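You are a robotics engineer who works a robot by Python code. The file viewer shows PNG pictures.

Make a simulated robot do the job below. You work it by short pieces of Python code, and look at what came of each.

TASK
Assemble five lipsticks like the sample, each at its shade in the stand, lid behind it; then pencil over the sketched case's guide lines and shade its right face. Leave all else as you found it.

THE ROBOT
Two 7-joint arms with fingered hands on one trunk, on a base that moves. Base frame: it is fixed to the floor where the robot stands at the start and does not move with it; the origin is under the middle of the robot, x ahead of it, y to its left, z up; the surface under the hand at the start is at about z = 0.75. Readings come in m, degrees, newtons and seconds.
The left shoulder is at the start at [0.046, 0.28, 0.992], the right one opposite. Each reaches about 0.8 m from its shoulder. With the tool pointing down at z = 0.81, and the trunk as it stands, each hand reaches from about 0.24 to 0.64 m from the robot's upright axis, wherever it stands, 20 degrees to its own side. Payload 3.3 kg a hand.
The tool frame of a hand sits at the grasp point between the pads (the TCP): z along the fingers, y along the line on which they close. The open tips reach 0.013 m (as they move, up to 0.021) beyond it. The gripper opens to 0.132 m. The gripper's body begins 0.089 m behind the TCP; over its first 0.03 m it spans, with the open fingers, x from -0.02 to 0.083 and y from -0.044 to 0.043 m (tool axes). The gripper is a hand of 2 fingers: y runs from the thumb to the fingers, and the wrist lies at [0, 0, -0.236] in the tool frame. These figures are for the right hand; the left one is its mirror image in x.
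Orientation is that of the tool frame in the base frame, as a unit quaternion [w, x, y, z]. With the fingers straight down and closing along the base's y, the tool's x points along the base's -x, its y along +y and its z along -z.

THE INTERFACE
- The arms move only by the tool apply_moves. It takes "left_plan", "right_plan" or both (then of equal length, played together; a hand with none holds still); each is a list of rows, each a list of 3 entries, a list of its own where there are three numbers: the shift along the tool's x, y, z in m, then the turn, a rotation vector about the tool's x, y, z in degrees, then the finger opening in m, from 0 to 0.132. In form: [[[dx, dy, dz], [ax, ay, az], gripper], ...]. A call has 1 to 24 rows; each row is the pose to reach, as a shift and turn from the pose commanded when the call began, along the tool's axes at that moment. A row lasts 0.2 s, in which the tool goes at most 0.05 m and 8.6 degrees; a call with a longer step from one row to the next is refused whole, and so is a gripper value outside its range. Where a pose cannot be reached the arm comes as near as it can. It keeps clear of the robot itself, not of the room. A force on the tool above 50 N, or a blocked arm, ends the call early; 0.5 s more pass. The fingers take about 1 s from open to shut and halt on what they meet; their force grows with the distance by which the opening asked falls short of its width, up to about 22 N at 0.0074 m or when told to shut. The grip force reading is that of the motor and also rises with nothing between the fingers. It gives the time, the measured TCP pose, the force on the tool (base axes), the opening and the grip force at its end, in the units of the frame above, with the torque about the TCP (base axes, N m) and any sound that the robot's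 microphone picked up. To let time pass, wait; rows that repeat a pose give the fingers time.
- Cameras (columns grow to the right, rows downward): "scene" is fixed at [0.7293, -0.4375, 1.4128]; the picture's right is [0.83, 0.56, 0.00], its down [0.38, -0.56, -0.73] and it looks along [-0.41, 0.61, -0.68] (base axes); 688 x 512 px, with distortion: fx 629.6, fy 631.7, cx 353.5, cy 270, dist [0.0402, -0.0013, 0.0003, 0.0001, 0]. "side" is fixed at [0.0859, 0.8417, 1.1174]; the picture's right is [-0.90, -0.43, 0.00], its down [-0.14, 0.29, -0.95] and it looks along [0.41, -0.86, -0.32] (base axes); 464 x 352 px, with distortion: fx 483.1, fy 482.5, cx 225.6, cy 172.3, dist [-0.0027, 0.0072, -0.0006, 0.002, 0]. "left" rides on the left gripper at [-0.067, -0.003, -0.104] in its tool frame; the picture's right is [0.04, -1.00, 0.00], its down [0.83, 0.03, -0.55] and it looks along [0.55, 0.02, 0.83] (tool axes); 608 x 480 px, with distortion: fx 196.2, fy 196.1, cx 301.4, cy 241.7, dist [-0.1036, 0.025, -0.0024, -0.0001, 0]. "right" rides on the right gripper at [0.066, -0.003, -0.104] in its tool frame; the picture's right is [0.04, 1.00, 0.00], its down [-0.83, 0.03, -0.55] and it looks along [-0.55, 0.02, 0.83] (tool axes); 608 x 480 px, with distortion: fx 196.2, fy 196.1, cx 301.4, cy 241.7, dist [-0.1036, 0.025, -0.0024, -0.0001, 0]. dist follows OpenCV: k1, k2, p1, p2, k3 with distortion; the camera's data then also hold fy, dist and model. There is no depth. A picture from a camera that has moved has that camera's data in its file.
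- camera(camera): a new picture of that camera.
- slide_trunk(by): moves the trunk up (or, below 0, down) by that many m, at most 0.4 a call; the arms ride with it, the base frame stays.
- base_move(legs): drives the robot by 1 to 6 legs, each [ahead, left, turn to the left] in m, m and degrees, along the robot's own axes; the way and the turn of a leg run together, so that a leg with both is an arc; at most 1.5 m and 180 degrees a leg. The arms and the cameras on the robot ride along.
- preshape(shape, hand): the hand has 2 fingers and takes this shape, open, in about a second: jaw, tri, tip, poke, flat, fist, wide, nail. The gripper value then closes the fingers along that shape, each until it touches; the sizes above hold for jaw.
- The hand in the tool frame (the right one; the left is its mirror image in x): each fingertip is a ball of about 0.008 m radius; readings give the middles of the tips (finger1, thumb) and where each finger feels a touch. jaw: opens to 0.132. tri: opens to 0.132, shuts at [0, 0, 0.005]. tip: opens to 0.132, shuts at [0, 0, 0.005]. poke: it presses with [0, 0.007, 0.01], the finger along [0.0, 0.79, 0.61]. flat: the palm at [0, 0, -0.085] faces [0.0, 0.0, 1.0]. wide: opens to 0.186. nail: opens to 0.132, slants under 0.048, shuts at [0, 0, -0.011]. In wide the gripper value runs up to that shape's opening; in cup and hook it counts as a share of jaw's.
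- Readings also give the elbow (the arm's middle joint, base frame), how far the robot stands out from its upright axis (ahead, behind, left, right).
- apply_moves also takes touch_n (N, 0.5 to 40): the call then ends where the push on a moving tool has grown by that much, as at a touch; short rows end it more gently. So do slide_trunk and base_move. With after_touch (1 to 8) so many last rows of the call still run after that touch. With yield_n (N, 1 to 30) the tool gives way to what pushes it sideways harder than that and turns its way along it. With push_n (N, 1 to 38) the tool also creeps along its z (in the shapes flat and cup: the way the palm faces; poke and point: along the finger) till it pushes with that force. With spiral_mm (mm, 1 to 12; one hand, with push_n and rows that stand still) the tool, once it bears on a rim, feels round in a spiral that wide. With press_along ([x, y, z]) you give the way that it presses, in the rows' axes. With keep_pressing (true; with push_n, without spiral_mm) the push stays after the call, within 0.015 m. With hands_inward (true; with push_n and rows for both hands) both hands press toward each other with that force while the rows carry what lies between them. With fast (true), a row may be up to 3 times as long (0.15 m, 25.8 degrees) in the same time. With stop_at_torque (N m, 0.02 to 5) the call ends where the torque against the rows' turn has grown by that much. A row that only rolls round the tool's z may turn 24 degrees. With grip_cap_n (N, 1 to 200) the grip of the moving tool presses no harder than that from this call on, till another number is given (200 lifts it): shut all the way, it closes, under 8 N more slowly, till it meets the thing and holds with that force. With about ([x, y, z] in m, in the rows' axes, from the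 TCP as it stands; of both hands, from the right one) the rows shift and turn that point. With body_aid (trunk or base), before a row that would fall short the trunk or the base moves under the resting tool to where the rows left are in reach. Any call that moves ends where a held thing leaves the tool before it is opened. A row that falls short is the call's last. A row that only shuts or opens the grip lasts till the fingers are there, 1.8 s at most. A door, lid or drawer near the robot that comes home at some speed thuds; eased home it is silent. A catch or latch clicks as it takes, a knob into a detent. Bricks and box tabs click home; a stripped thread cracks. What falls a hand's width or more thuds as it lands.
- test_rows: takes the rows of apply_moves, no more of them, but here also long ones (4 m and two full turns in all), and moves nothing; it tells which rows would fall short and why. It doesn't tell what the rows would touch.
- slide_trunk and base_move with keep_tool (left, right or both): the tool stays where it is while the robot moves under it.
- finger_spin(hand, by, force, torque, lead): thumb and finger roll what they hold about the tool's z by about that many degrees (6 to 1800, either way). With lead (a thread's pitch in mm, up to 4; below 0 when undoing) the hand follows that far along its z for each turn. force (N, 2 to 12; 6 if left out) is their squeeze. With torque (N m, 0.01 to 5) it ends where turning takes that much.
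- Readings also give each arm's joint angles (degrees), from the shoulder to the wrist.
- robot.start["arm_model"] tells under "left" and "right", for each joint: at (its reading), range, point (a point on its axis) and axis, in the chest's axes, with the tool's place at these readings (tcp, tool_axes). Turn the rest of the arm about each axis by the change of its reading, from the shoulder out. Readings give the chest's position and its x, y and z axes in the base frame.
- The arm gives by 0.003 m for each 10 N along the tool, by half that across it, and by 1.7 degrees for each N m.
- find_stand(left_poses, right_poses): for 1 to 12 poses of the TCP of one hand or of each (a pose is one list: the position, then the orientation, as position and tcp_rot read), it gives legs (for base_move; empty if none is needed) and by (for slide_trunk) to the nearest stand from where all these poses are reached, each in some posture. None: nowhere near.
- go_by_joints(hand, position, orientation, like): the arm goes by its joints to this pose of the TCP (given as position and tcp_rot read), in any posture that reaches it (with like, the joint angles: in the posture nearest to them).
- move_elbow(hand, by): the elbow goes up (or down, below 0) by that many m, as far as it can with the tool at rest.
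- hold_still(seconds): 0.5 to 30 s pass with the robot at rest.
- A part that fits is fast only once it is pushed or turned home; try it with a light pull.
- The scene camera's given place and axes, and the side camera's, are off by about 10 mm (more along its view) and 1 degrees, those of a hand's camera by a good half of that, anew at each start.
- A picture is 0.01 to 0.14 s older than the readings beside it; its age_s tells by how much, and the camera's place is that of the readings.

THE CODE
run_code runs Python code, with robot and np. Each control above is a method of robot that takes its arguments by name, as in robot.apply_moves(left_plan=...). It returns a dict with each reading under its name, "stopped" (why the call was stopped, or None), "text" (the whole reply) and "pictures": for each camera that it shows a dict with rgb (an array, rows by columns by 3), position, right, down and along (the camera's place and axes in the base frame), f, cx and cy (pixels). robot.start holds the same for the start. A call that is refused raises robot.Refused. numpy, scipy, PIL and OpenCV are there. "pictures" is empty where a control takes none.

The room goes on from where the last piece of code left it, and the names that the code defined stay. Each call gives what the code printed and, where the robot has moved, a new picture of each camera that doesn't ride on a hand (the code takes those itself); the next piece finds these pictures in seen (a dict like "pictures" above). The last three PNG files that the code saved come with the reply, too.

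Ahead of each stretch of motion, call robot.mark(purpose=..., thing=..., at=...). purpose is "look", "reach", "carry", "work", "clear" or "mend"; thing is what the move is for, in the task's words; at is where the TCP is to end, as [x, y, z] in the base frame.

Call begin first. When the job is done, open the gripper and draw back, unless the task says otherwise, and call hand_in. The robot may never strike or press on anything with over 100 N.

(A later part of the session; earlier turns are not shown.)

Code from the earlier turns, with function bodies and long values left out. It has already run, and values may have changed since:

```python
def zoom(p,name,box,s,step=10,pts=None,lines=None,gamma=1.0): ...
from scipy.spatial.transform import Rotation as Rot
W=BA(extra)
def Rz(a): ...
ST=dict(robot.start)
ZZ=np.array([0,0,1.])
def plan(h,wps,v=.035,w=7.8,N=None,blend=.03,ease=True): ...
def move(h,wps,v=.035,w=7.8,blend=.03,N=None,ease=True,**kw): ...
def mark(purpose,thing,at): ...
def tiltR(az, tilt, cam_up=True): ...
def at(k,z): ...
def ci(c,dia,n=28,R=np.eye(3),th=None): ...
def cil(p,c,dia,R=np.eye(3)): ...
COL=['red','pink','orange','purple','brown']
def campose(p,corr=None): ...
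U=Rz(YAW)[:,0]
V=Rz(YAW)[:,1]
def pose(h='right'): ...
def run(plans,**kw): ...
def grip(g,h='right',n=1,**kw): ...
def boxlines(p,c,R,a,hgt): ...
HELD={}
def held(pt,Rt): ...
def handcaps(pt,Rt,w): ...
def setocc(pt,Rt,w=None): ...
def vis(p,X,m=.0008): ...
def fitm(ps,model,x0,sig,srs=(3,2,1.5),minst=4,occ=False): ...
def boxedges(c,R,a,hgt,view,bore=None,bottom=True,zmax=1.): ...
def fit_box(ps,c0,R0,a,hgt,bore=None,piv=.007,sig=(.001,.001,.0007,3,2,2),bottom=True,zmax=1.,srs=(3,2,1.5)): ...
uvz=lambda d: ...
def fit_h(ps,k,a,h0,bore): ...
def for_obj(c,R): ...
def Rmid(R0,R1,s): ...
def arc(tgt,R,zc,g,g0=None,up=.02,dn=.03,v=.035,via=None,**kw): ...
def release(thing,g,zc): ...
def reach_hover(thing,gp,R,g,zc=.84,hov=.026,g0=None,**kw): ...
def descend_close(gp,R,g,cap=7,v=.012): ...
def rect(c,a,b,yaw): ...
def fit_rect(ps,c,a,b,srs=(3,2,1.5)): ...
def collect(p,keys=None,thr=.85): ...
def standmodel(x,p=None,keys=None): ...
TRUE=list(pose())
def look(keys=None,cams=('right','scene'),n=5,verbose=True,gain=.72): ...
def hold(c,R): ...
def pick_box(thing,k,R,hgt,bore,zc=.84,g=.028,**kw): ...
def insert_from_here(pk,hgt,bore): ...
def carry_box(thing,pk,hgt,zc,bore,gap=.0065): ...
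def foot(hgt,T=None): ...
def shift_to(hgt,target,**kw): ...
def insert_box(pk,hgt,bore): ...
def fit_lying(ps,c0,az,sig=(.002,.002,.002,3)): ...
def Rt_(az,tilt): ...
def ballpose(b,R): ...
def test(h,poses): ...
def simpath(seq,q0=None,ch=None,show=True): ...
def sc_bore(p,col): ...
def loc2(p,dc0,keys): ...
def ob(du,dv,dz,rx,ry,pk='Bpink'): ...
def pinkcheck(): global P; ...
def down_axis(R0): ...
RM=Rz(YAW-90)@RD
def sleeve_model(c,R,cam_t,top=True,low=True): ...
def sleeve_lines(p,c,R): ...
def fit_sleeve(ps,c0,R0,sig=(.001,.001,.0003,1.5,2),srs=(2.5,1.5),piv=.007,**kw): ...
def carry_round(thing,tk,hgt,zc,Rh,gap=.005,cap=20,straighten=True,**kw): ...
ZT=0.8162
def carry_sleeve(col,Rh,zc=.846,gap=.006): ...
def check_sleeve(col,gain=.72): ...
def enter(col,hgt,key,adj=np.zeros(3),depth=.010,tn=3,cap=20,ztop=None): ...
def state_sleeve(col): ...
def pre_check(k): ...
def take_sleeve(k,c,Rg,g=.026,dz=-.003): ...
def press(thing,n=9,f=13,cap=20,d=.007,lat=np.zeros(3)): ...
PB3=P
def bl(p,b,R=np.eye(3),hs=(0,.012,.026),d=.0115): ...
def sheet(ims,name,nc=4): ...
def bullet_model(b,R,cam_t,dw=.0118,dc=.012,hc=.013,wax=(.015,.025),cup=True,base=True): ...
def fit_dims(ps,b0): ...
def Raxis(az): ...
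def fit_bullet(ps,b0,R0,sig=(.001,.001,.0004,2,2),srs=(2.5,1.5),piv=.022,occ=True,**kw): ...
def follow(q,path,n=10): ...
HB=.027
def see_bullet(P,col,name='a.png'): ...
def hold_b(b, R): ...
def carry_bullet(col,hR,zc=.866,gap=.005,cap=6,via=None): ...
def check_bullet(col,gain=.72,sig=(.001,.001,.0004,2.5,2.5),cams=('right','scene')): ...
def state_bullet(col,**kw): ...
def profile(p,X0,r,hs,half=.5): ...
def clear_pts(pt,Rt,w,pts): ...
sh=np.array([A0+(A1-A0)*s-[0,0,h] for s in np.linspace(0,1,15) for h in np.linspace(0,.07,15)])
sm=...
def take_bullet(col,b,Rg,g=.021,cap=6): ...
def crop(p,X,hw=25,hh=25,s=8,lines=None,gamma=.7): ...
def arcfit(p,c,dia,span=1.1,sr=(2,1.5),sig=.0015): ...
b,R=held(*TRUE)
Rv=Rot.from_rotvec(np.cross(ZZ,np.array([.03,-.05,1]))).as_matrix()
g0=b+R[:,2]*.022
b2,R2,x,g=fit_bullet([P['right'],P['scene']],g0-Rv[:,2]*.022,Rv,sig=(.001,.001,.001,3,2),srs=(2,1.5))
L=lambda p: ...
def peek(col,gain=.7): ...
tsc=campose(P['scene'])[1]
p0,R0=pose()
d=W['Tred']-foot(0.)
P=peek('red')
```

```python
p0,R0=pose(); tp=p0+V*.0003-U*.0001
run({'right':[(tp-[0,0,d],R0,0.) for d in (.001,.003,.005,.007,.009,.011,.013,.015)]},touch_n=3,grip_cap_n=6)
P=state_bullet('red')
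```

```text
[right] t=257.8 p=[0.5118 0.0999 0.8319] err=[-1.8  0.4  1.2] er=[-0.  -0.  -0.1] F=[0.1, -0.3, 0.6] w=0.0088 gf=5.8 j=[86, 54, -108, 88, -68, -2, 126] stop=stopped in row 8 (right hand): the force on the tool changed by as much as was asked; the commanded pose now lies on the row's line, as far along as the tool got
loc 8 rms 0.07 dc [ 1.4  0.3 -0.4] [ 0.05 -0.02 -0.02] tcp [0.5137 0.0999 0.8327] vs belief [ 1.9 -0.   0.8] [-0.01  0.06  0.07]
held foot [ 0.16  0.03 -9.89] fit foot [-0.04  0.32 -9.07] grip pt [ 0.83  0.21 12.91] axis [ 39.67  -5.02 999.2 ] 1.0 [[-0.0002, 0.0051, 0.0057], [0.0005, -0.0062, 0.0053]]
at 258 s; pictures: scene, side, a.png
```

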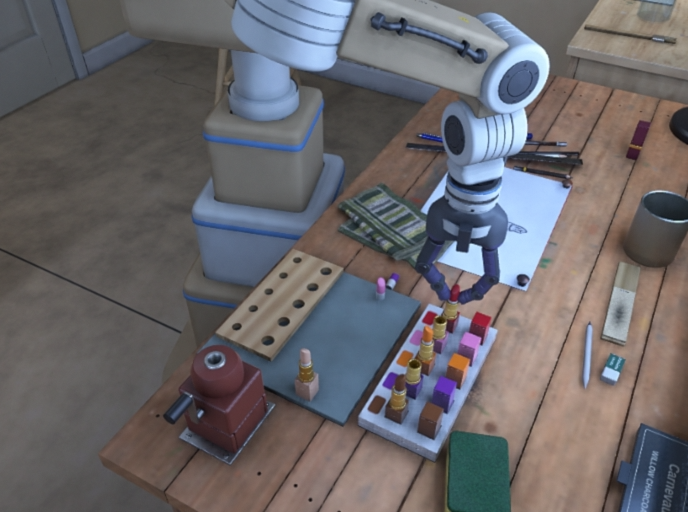

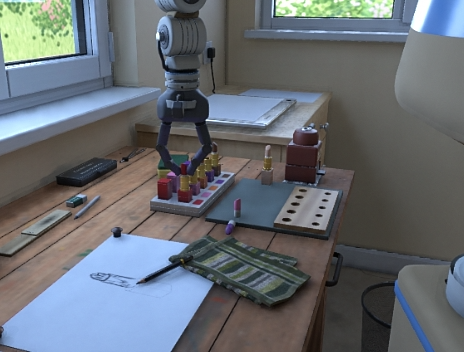

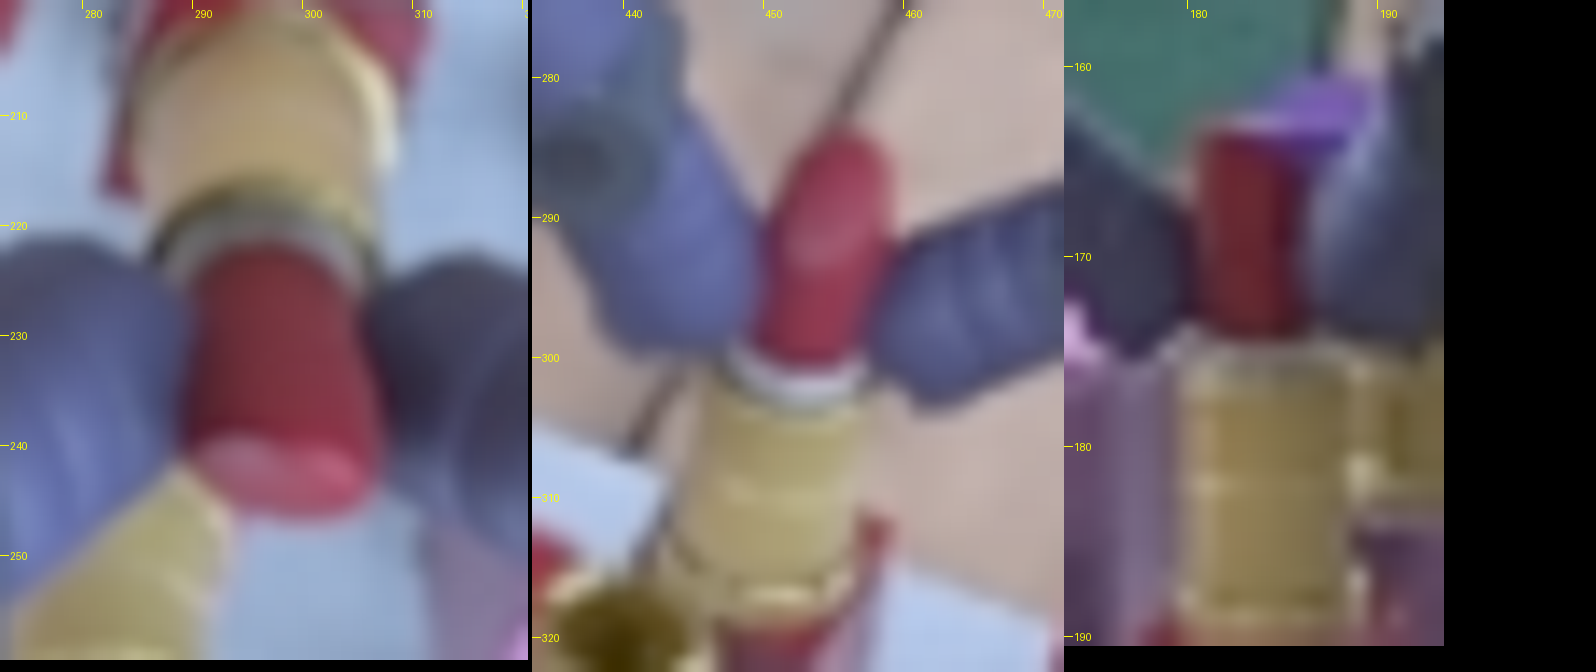

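```python
r=press('press the red bullet home',n=4,f=6,cap=7,d=.001)
P=look(verbose=False)
b,R,x,g=fit_bullet([P['scene']],W['bpink'],np.eye(3),sig=(.001,.001,.0001,.1,.1),occ=False); print(uvz(b-W['bpink']),g); assert np.linalg.norm(b-W['bpink'])<.002 and g>.6
Rp=Rz(95)@RM
gp=W['bpink']+[0,0,HB]; p0,R0=pose()
t=test('right',[(np.r_[p0[:2],.87],R0),(np.r_[gp[:2],.86],Rp),(gp,Rp),(np.r_[gp[:2],.85],Rp),(at('Tpink',.87),Rz(175)@RM),(at('Tpink',.835),Rz(175)@RM)]); print(t); assert 'every' in t
release('red bullet',.020,.87)
mark('reach','pink bullet',gp)
p0,R0=pose()
move('right',[(np.r_[p0[:2],.872],R0,.020,.015),(np.r_[gp[:2],.85],Rmid(R0,Rp,.85),.023,.03),(gp+[0,0,.031],Rp,.023)])
P=look()
b=see_bullet(P,'pink')
PK=P
```

```text
[right] t=259.0 p=[0.5142 0.1003 0.8323] err=[ 1.   0.4 -0.2] er=[ 0.  -0.2 -0. ] F=[-1.1, -1.2, 8.2] w=0.0088 gf=6.7 j=[86, 54, -108, 87, -68, -2, 125] stop=None
mean [-0.77, -0.19, 3.75]
[ 0.18 -0.2  -0.  ] 0.8636363636363636
every row is in reach
[right] t=260.9 p=[0.5134 0.0999 0.8332] err=[-0.5 -0.   1.4] er=[-0.  0. -0.] F=[0.1, -0.6, 0.4] w=0.0194 gf=0.1 j=[86, 54, -108, 87, -68, -2, 125] stop=None
[right] t=263.9 p=[0.4027 0.1016 0.8147] err=[ 0.1  0.4 -1. ] er=[-0.   0.2 -0.2] F=[0.3, -0.1, 1.0] w=0.0218 gf=0.1 j=[83, 61, -113, 116, -65, -16, 64] stop=None
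loc 3 rms 0.12 dc [0.5 0.3 0.3] [ 0.03  0.03 -0.08] tcp [0.4014 0.1017 0.8146] vs belief [-1.2  0.5 -1.1] [ 0.02  0.36 -0.08]
bullet [0.4028 0.1003 0.7577] [ 0.12 -0.91  0.  ] 0.8333333333333334 in tool [-1.3 -1.7 34.9]
at 264 s; pictures: scene, side, a.png
```

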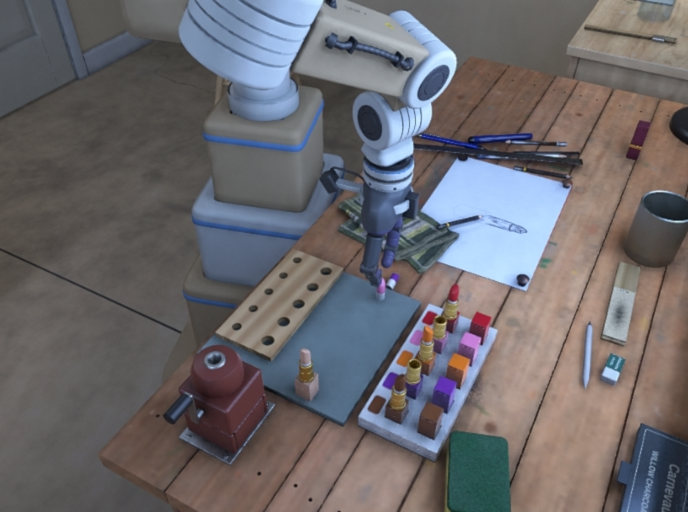

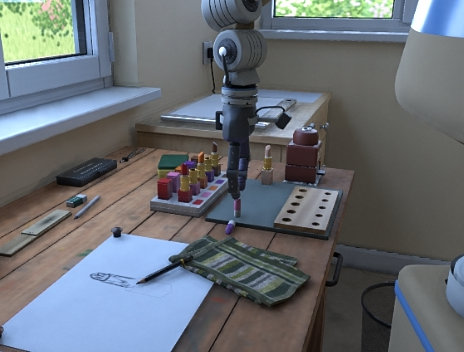

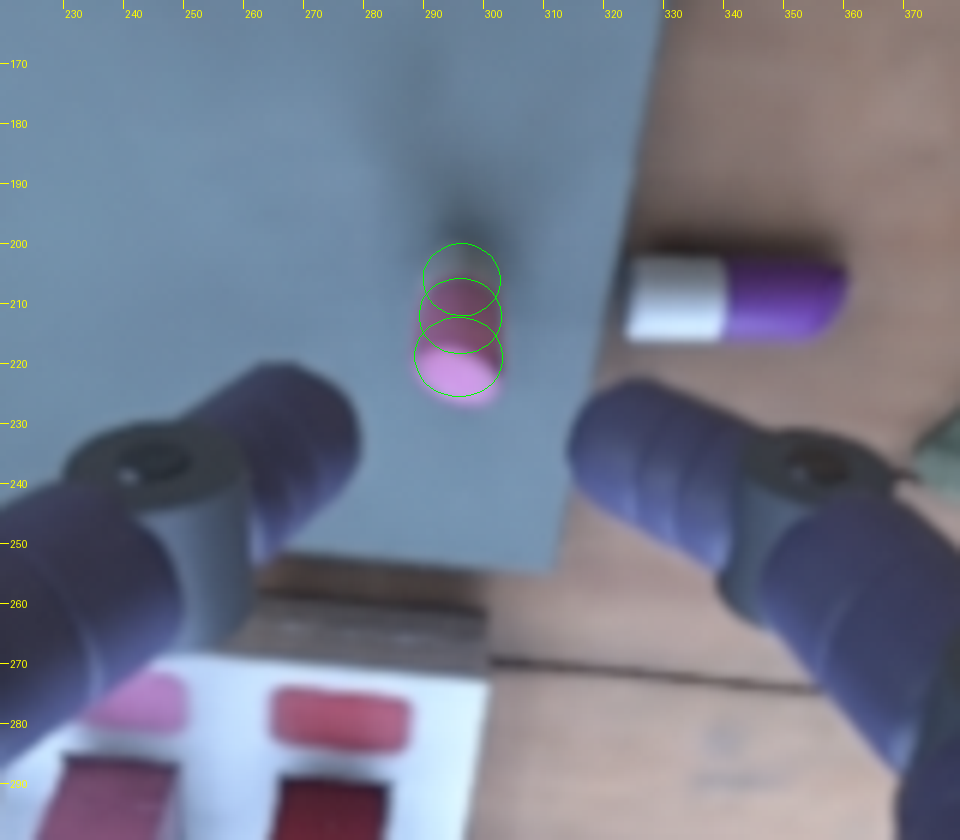

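```python
P=take_bullet('pink',b,Rp,g=.022)
p=PK['right']
ct={id(q):campose(q)[1] for q in (p,PB3['scene'])}
def mdl(x,q):
    R=Raxis(x[2]); b_=np.array([x[0],x[1],.7555]); X,T=bullet_model(b_,R,ct[id(q)],x[3],x[4],x[5],wax=(.017,.025)); return X,T
x,g=fitm([p],mdl,[.401,.127,102,.0114,.012,.014],[.002,.002,4,.001,.001,.002],srs=(3,2,1.5)); print(x,g)
bP=np.array([x[0],x[1],.7555]); azP=x[2]; RP=Raxis(azP)
sheet([crop(p,bP+RP[:,2]*.018,30,20,14,lines=l) for l in (bl(p,bP,RP,hs=(0,x[5],.026,.036)),None)],'a.png')
```

```text
[right] t=266.2 p=[0.4021 0.1002 0.7839] err=[-0.6 -0.6 -0.8] er=[ 0.  -0.3  0. ] F=[0.9, -0.9, 0.1] w=0.0065 gf=5.5 j=[81, 60, -117, 113, -58, -18, 61] stop=None
loc 3 rms 0.11 dc [-0.  -0.3 -0. ] [0.09 0.09 0.01] tcp [0.4017 0.1004 0.784 ] vs belief [-1.  -0.4 -0.7] [ 0.04 -0.21  0.21]
[ 0.56 -0.27  0.03] [-0.8293 -0.2336] 0.8857142857142857
grip pt in tool [-1.6 -0.4  4.3] [[-0.0003, 0.0065, 0.0051], [-0.0004, -0.0055, 0.0047]]
[  0.4004   0.1256 102.009    0.0117   0.0123   0.014 ] 0.9772727272727273
at 266 s; pictures: scene, side, c.png, a.png
```

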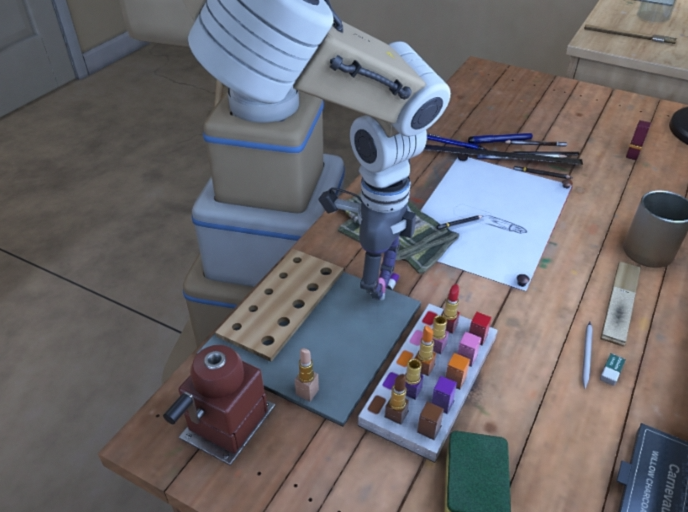

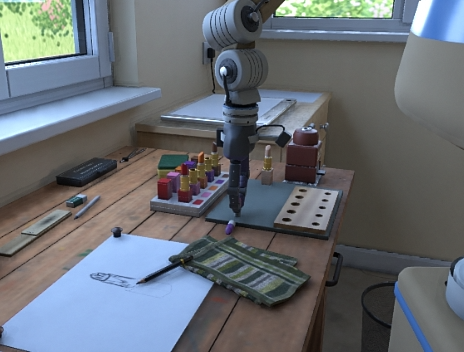

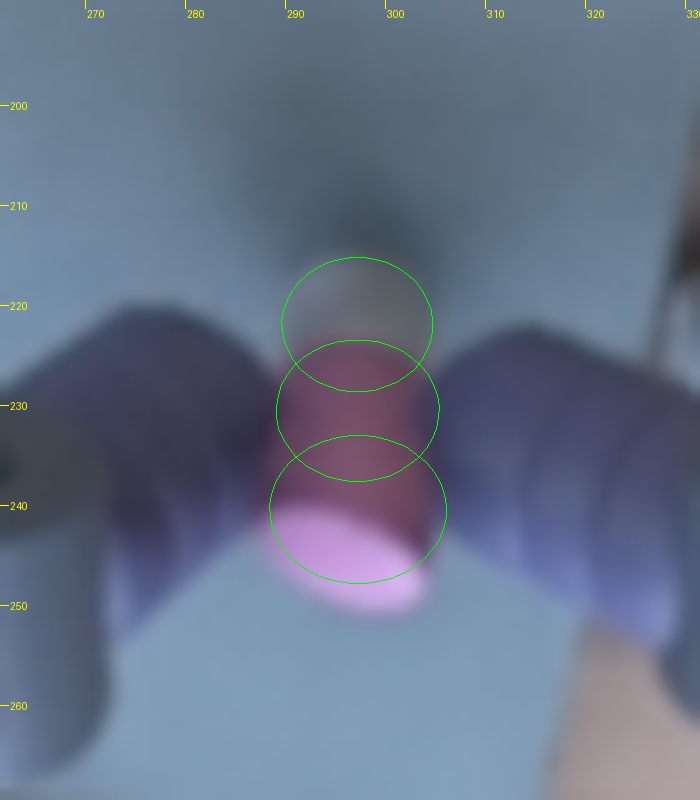

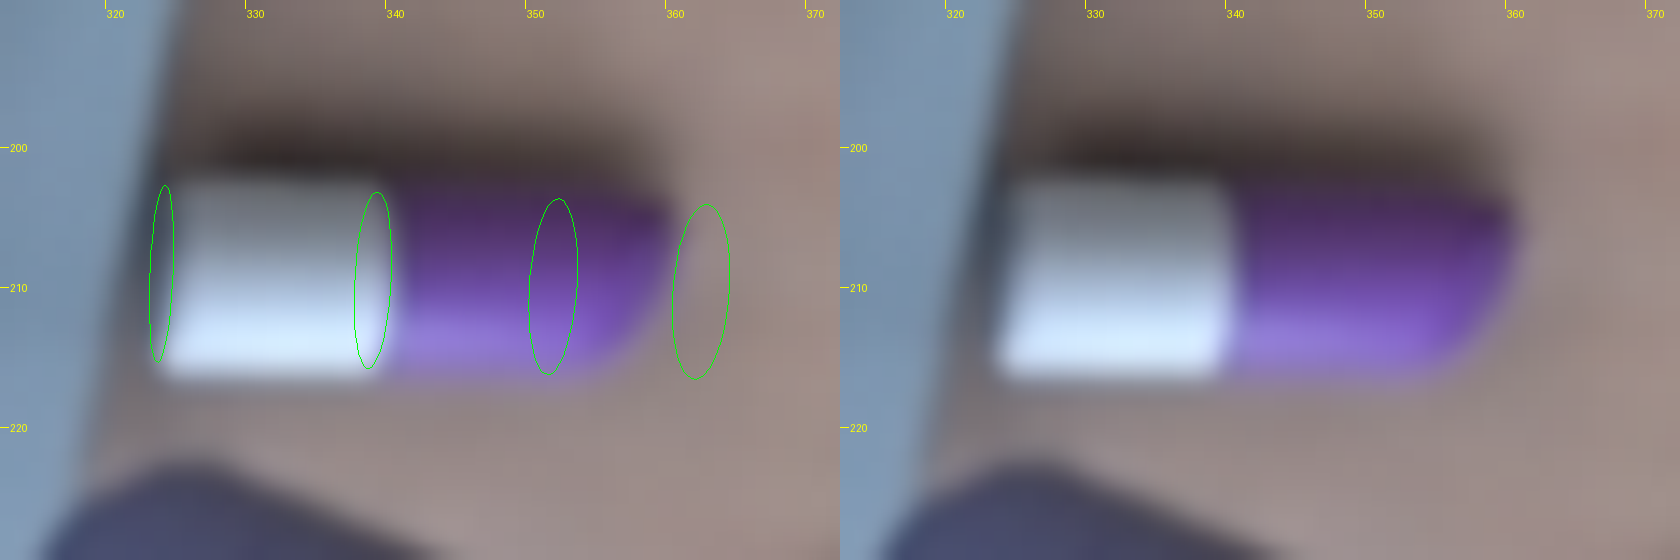

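```python
hR=Rz(175)@RM; col='pink'
hp=W['T'+col]+[0,0,.005]-hR@HELD['c']
mark('carry','pink bullet',hp-[0,0,.0145])
p0,R0=pose()
w=[(p0+[0,0,.012],R0,0.,.004),(np.r_[p0[:2]+[.01,-.004],.84],Rmid(R0,hR,.25),0.,.03),(np.r_[hp[:2]-U[:2]*.035,.868],Rmid(R0,hR,.93),0.,.02),(np.r_[hp[:2],.864],hR,0.,.012),(hp,hR,0.)]
move('right',w,grip_cap_n=6)
P=check_bullet('pink')
```

```text
[right] t=269.3 p=[0.5159 0.0608 0.848 ] err=[ 0.7  1.6 -0.3] er=[ 0.  -0.2 -0.4] F=[-0.4, 0.3, 0.2] w=0.0045 gf=6.0 j=[95, 59, -119, 89, -64, 2, -37] stop=None
loc 10 rms 0.07 dc [-0.1  1.3  1.2] [0.   0.04 0.03] tcp [0.5152 0.059  0.8476] vs belief [-0.1 -0.2 -0.6] [ 0.01 -0.09 -0.32]
fit [ 0.    0.22 -0.03] [0.81 1.4 ] 1.0
foot-bore [-0.7  -0.51  4.34] axis [  4.47  23.4  999.72] touch [[-0.0011, 0.0061, 0.0064], [-0.0006, -0.0053, 0.0056]]
at 269 s; pictures: scene, side, a.png, b.png
```

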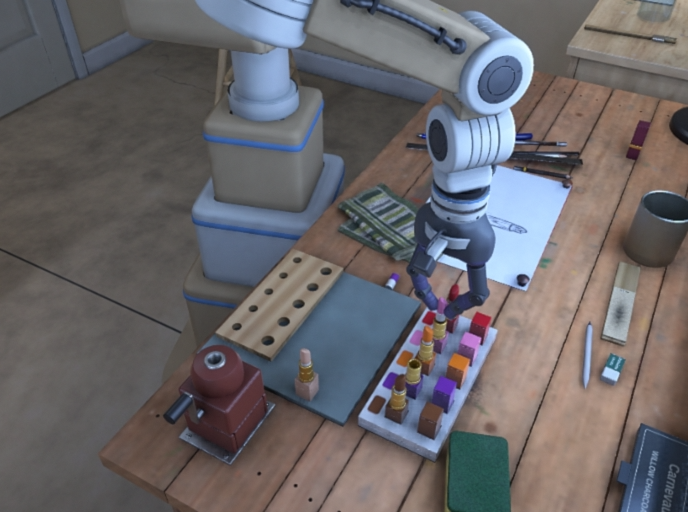

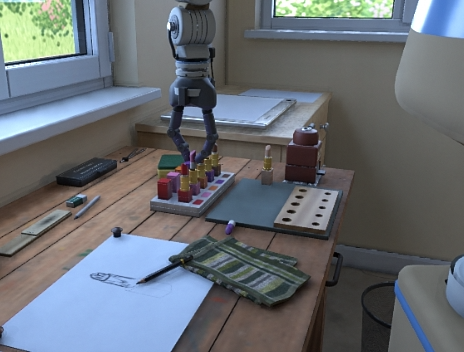

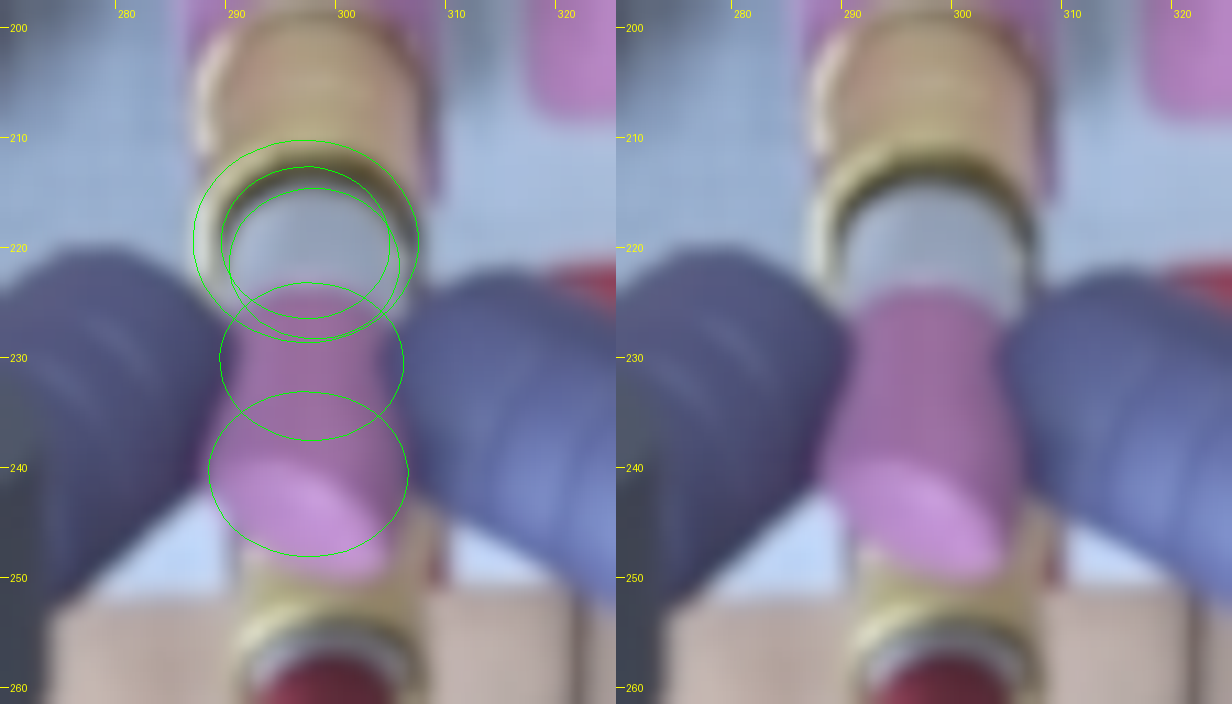

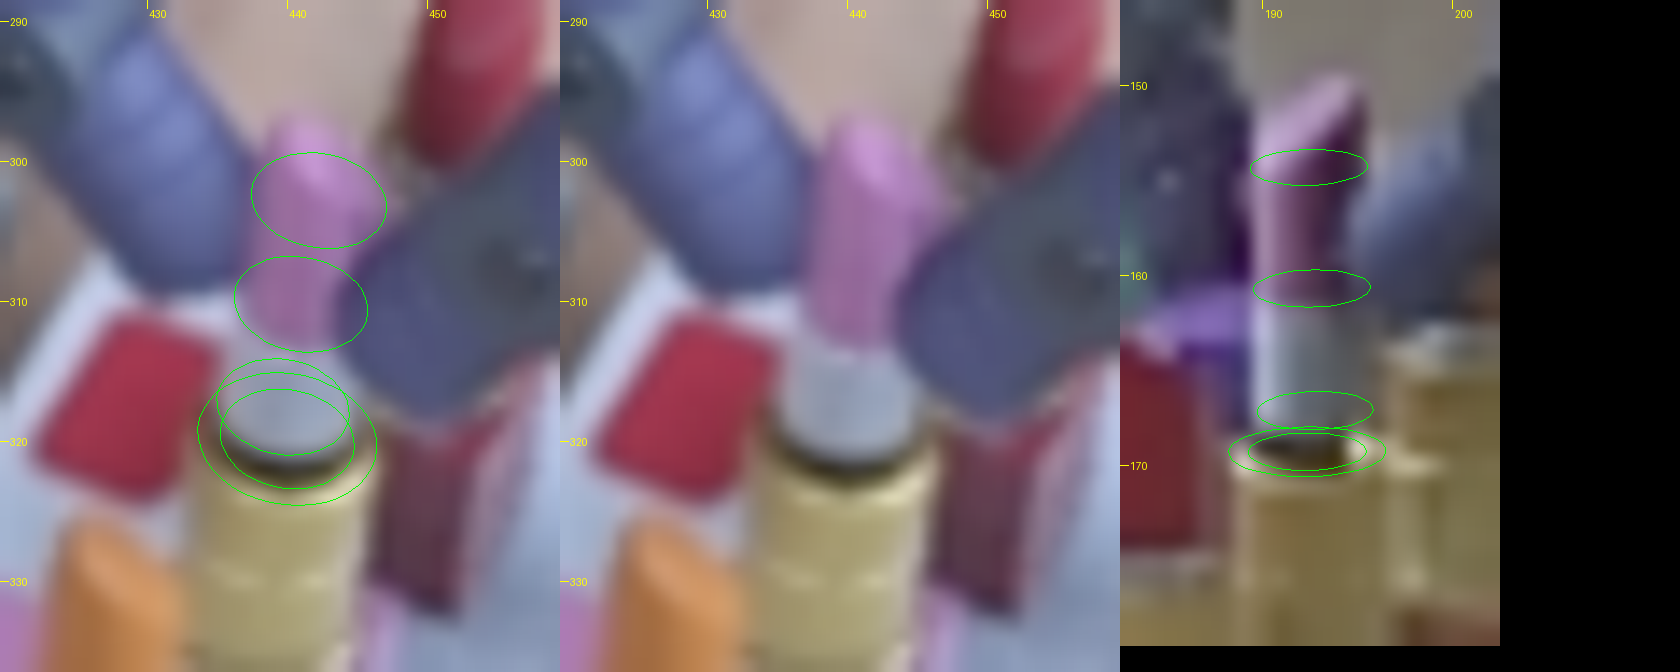

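```python
p0,R0=pose(); tp=p0+U*.0005+V*.0001
run({'right':[(tp-[0,0,d],R0,0.) for d in (.001,.002,.004,.006,.008,.010,.012,.014,.016)]},touch_n=3,grip_cap_n=6)
P=state_bullet('pink')
```

```text
[right] t=271.9 p=[0.5157 0.0599 0.8332] err=[0.  0.7 1.4] er=[-0.  -0.3 -0.3] F=[-0.1, -0.2, 0.8] w=0.0045 gf=5.6 j=[93, 58, -120, 88, -62, 2, -38] stop=stopped in row 9 (right hand): the force on the tool changed by as much as was asked; the commanded pose now lies on the row's line, as far along as the tool got
loc 8 rms 0.05 dc [-0.4  0.4 -0.4] [ 0.08  0.04 -0.02] tcp [0.515  0.0585 0.8339] vs belief [-0.7 -1.4  0.7] [-0.02  0.1   0.1 ]
held foot [-0.81 -1.01 -9.37] fit foot [ -0.92  -2.11 -10.64] grip pt [-0.86 -1.46 11.36] axis [  2.62  29.14 999.57] 1.0 [[-0.0006, 0.0057, 0.0062], [-0.0015, -0.0055, 0.0049]]
at 272 s; pictures: scene, side, a.png
```

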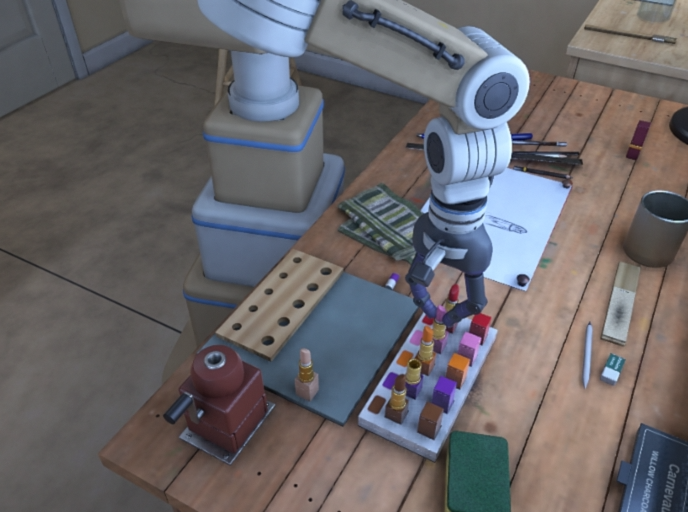

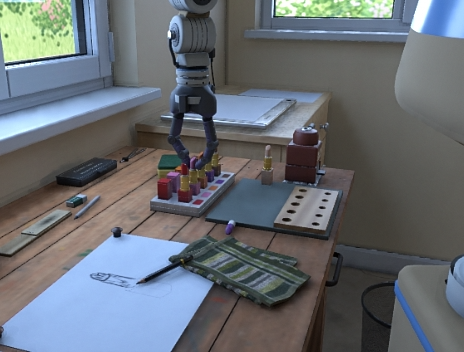

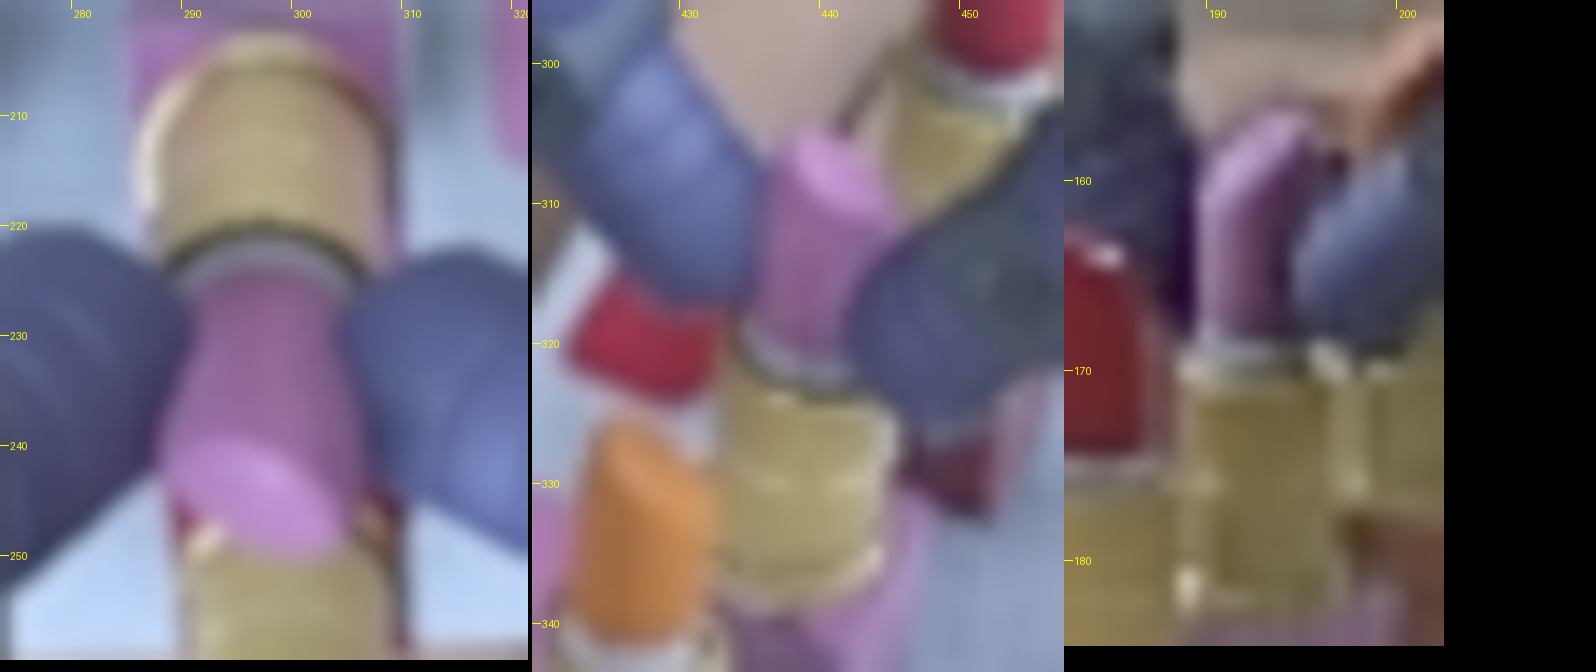

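```python
r=press('press the pink bullet home',n=4,f=5,cap=7,d=.001)
P=look(verbose=False)
def cyl_pts(c,r,z0,z1): return np.array([[c[0]+r*np.cos(t),c[1]+r*np.sin(t),z] for z in np.linspace(z0,z1,6) for t in np.linspace(0,6.28,10,endpoint=False)])
OBS=np.concatenate([cyl_pts(W['T'+c],.008,.79,.817) for c in COL if c!='purple']+[cyl_pts(W['T'+c],.006,.817,.845) for c in COL if c!='purple']+[cyl_pts(W['B'+c],.014,.78,.803) for c in COL]+[sm,sh,cyl_pts([.362,-.173],.025,.835,.866)])
def clear_all(pl,obs=None):
    obs=OBS if obs is None else obs; out=[]
    for p_,R_,g_ in pl:
        C,B=handcaps(p_,R_,max(g_,.008)); m=9
        for a,b_,r in C+B:
            d=b_-a; t=np.clip((obs-a)@d/(d@d),0,1); m=min(m,(np.linalg.norm(obs-a-t[:,None]*d,axis=1)-r).min())
        out.append(round(m*1000))
    return out
ballP=bP+RP[:,2]*.0225; ballP[2]=.7577
p0,R0=pose()
for th,az in((45,70),(45,85),(50,70),(50,85),(42,70)):
    R1=tiltR(azP-180,th,True); R2=tiltR(az,90-th,False); b2=W['Tpurple']+[0,0,.0125]
    g1=ballpose(ballP,R1); g2=ballpose(b2,R2)
    path=[(np.r_[p0[:2],.872],R0),(np.r_[.42,.13,.85],Rmid(R0,R1,.7)),(g1+[0,0,.025],R1),(g1,R1),(g1+[0,0,.05],R1),(np.r_[.46,.04,.885],Rmid(R1,R2,.55)),(g2+[0,0,.045],R2),(g2,R2)]
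    print(th,az,test('right',path)); print('   ',follow(np.array(ST['right_joint angles']),[(p0,R0)]+path[:4])[0].round(),follow(np.array(ST['right_joint angles']),[(p0,R0)]+path)[0].round(),clear_all([(a,b_,.01) for a,b_ in path]))
```

```text
[right] t=272.9 p=[0.5163 0.059  0.8337] err=[ 1.1  0.1 -0. ] er=[ 0.  -0.1 -0.1] F=[-0.2, 0.8, 5.9] w=0.0051 gf=7.3 j=[93, 58, -120, 88, -62, 2, -38] stop=None
mean [0.12, 0.31, 3.05]
45 70 every row is in reach
    [  74.   -7. -144.   68.  -82.    5.    4.] [  82.   80. -144.   69.   13.   44.  -24.] [13, 64, 96, 98, 96, 45, 32, 5]
45 85 every row is in reach
    [  74.   -7. -144.   68.  -82.    5.    4.] [  69.   73. -126.   52.    0.   62.  -40.] [13, 64, 96, 98, 96, 44, 35, 14]
50 70 every row is in reach
    [  71.  -12. -147.   61.  -84.    8.    1.] [  93.   81. -147.   74.   -3.   39.  -31.] [13, 65, 96, 99, 96, 45, 32, 7]
50 85 every row is in reach
    [  71.  -12. -147.   61.  -84.    8.    1.] [  82.   73. -137.   59.   -8.   55.  -44.] [13, 65, 96, 99, 96, 44, 35, 16]
42 70 every row is in reach
    [  75.   -3. -140.   73.  -82.    1.    4.] [  73.   78. -139.   65.   24.   46.  -17.] [13, 64, 95, 97, 95, 45, 32, 4]
at 273 s; pictures: scene, side
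```

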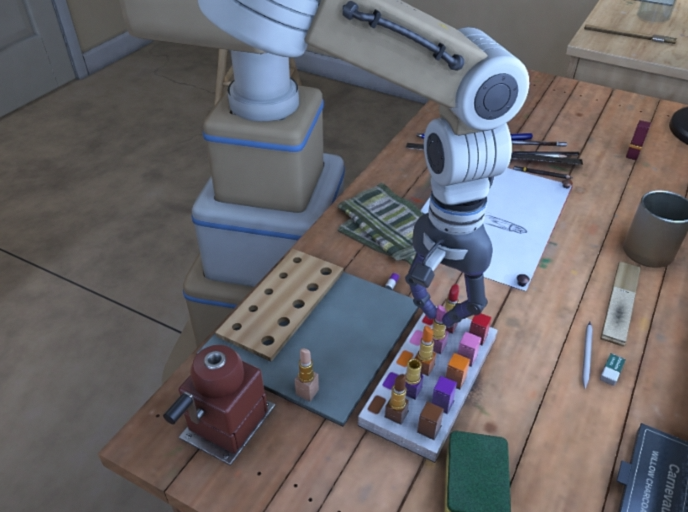

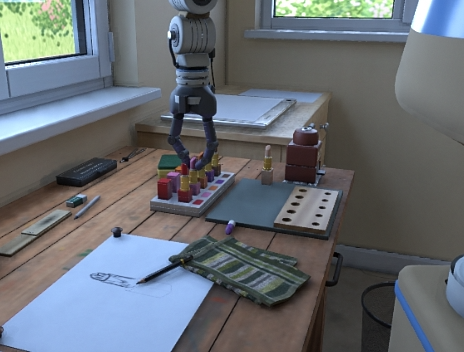

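```python
th=47
R1=tiltR(azP-180,th,True); g1=ballpose(ballP,R1)
release('pink bullet',.020,.872)
mark('reach','purple bullet',g1)
p0,R0=pose()
wp=[(np.r_[p0[:2],.874],R0,.020,.015),(np.r_[.425,.125,.85],Rmid(R0,R1,.6),.026,.04),(g1+[0,0,.026],R1,.026)]
pl=plan('right',wp); print(clear_all(pl))
run({'right':pl})
P=look(n=8,cams=('right','scene','side'))
p=P['right']
ct={id(q):campose(q)[1] for q in (p,)}
x,g=fitm([p],mdl,[bP[0],bP[1],azP,.0117,.0123,.014],[.003,.003,3,.0005,.0005,.0005],srs=(4,2,1.5)); print(x,g)
bP2=np.array([x[0],x[1],.7555]); RP2=Raxis(x[2])
zoom(p,'a.png',(200,150,400,320),5,lines=bl(p,bP2,RP2,hs=(0,.014,.028)),gamma=.8)
print('ball target in tool',(TRUE[1].T@(bP2+RP2[:,2]*.0225-TRUE[0])*1000).round(1))
```

```text
[right] t=274.4 p=[0.5162 0.0588 0.8339] err=[0.6 0.3 0.2] er=[-0.  0. -0.] F=[0.4, -0.3, -0.3] w=0.0203 gf=0.1 j=[93, 58, -120, 88, -62, 2, -38] stop=None
[2, 11, 11, 18, 36, 56, 72, 85, 91]
[right] t=277.1 p=[0.3956 0.1531 0.7853] err=[ 0.6  2.  -1.8] er=[-0.   0.5  0.5] F=[0.0, 0.4, 0.4] w=0.0234 gf=0.0 j=[75, -9, -145, 69, -83, 6, 4] stop=None
loc 12 rms 0.11 dc [-0.7  1.4  0.1] [ 0.19  0.08 -0.02] tcp [0.3934 0.1529 0.7844] vs belief [-1.6  1.7 -2.8] [-0.01  0.57  0.39]
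[  0.4011   0.1267 102.3914   0.0117   0.0121   0.0136] 0.9090909090909091
ball target in tool [-17.8  -2.2  23.1]
at 277 s; pictures: scene, side, a.png
```

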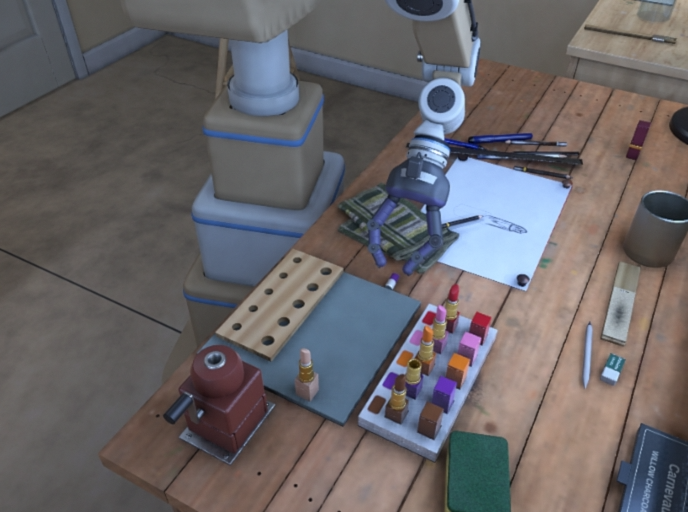

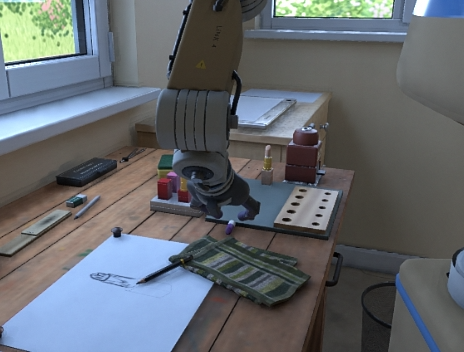

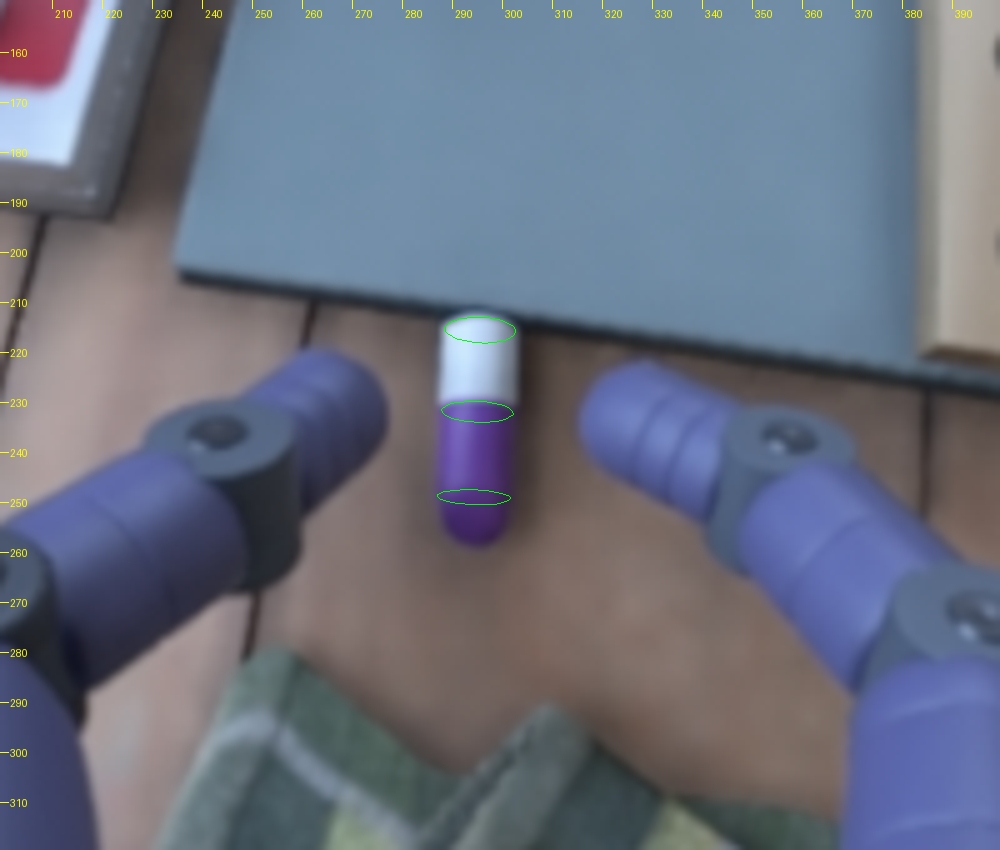

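```python
bP,RP=bP2,RP2
ballP=bP+RP[:,2]*.0222; ballP[2]=.7577
g1=ballpose(ballP,R1)+R1[:,1]*.0006
pl=plan('right',[(g1+[0,0,.010],R1,.024,.005),(g1+[0,0,.003],R1,.024)],v=.009,ease=False)+[(g1+[0,0,d],R1,.024) for d in (.0015,0,-.0015)]
run({'right':pl},touch_n=2)
P=look(n=8,cams=('right','scene','side'))
p=P['right']; ct={id(q):campose(q)[1] for q in (p,)}
x,g=fitm([p],mdl,[bP[0],bP[1],azP,.0117,.0123,.014],[.003,.003,3,.0005,.0005,.0005],srs=(3,2,1.5)); print(x,g)
bP2=np.array([x[0],x[1],.7555]); RP2=Raxis(x[2])
zoom(p,'a.png',(230,170,370,290),7,lines=bl(p,bP2,RP2,hs=(0,.014,.028)),gamma=.8)
ball=TRUE[0]+TRUE[1][:,2]*.005
print('ball',ball,'in bullet frame (down,side,along)',(RP2.T@(ball-bP2)*1000).round(1),ST['right_touch'] if 'right_touch' in ST else None)
```

```text
[right] t=279.1 p=[0.3958 0.1515 0.7641] err=[ 0.8 -0.3  4.5] er=[-0.3 -0.  -0.2] F=[0.1, 0.7, 0.3] w=0.0226 gf=0.0 j=[70, -11, -147, 60, -82, 7, 1] stop=stopped in row 6 (right hand): the force on the tool changed by as much as was asked; the commanded pose now lies on the row's line, as far along as the tool got
loc 11 rms 0.1 dc [ 0.2  3.3 -1.4] [0.21 0.06 0.03] tcp [0.395  0.1519 0.7628] vs belief [-0.8  0.4 -1.3] [-0.11  0.03  0.03]
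[  0.4009   0.1268 101.9229   0.0117   0.0121   0.0135] 0.9772727272727273
ball [0.3958 0.1483 0.7594] in bullet frame (down,side,along) [-3.9  0.6 22.1] [None, [-0.0052, -0.0231, 0.0156]]
at 279 s; pictures: scene, side, a.png
```

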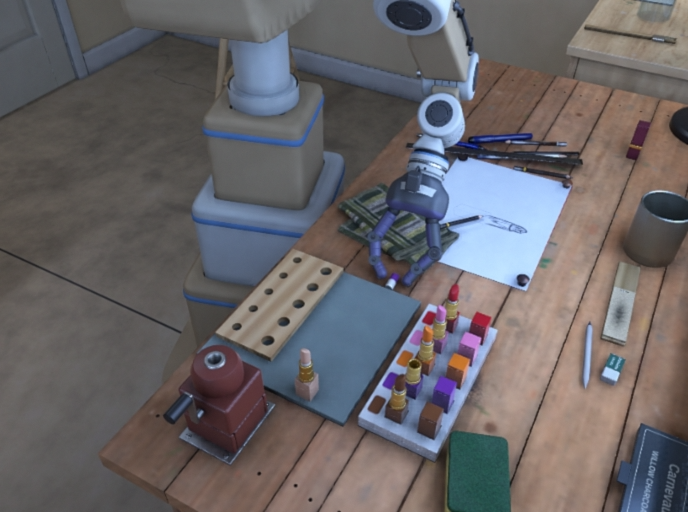

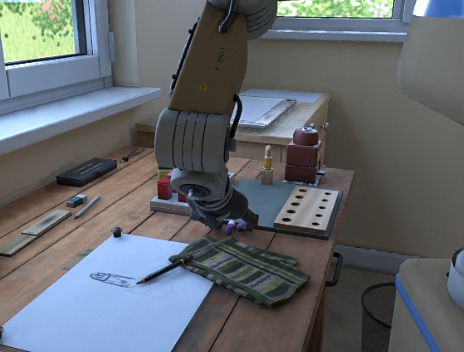

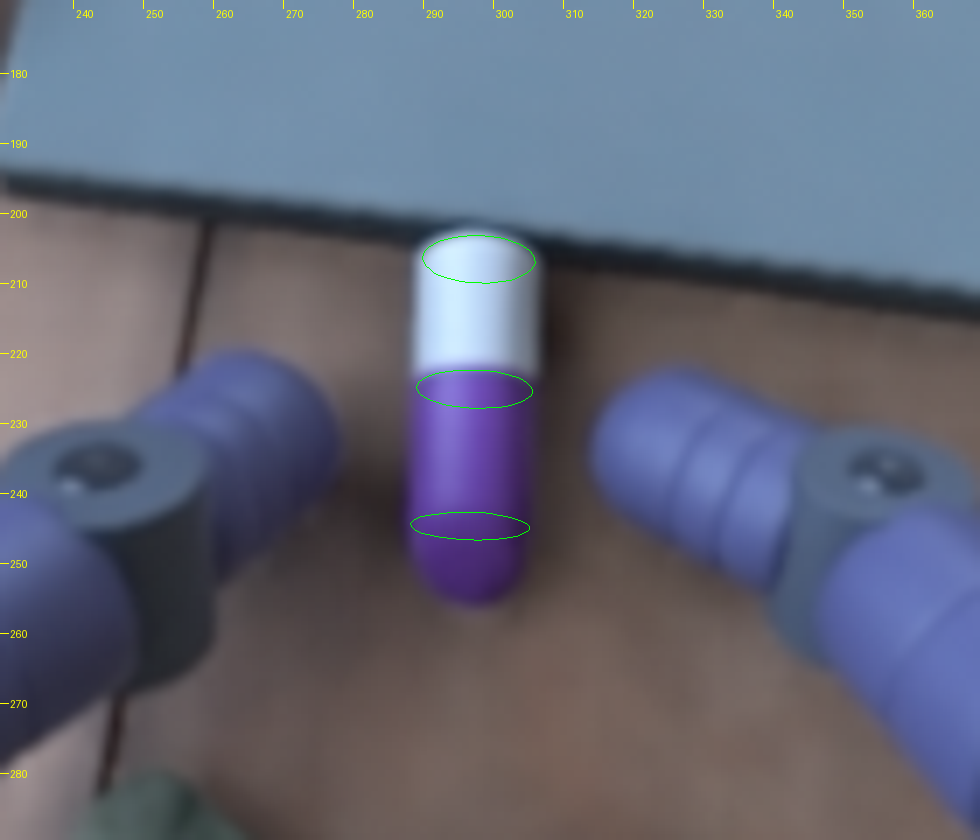

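```python
p0,R0=pose()
run({'right':[(p0,R0,.024)]*3+[(p0,R0,0.)]},push_n=3,press_along=down_axis(R0),grip_cap_n=6)
P=look(n=8,cams=('right','scene','side'))
p=P['right']; ct={id(q):campose(q)[1] for q in (p,)}
x,g=fitm([p],mdl,[bP[0],bP[1],azP,.0117,.0123,.014],[.003,.003,3,.0005,.0005,.0005],srs=(3,2,1.5)); print(x,g)
bP2=np.array([x[0],x[1],.7555]); RP2=Raxis(x[2])
zoom(p,'a.png',(230,170,370,290),7,lines=bl(p,bP2,RP2,hs=(0,.014,.028)),gamma=.8)
ball=TRUE[0]+TRUE[1][:,2]*.005
print('ball',ball,'in bullet frame (down,side,along)',(RP2.T@(ball-bP2)*1000).round(1),ST['right_touch'],ST['right_fingertips'])
```

```text
[right] t=280.4 p=[0.3957 0.152  0.7641] err=[0.5 0.2 0.9] er=[ 0.1 -0.2 -0. ] F=[1.4, 0.5, 2.7] w=0.0071 gf=0.0 j=[70, -11, -147, 60, -82, 7, 1] stop=None
loc 10 rms 0.11 dc [-0.1  2.4  0.7] [ 0.13  0.11 -0.04] tcp [0.3948 0.1522 0.7629] vs belief [-0.9  0.2 -1.2] [-0.17  0.1   0.07]
[  0.4015   0.1269 104.3593   0.0092   0.0123   0.013 ] 0.9318181818181818
ball [0.3956 0.1485 0.7595] in bullet frame (down,side,along) [-4.   0.4 22.5] [[-0.0018, 0.005, 0.0076], [-0.0053, -0.0141, 0.0136]] [[-0.0001, 0.0118, 0.0066], [-0.0005, -0.0124, 0.0049]]
at 280 s; pictures: scene, side, a.png
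```

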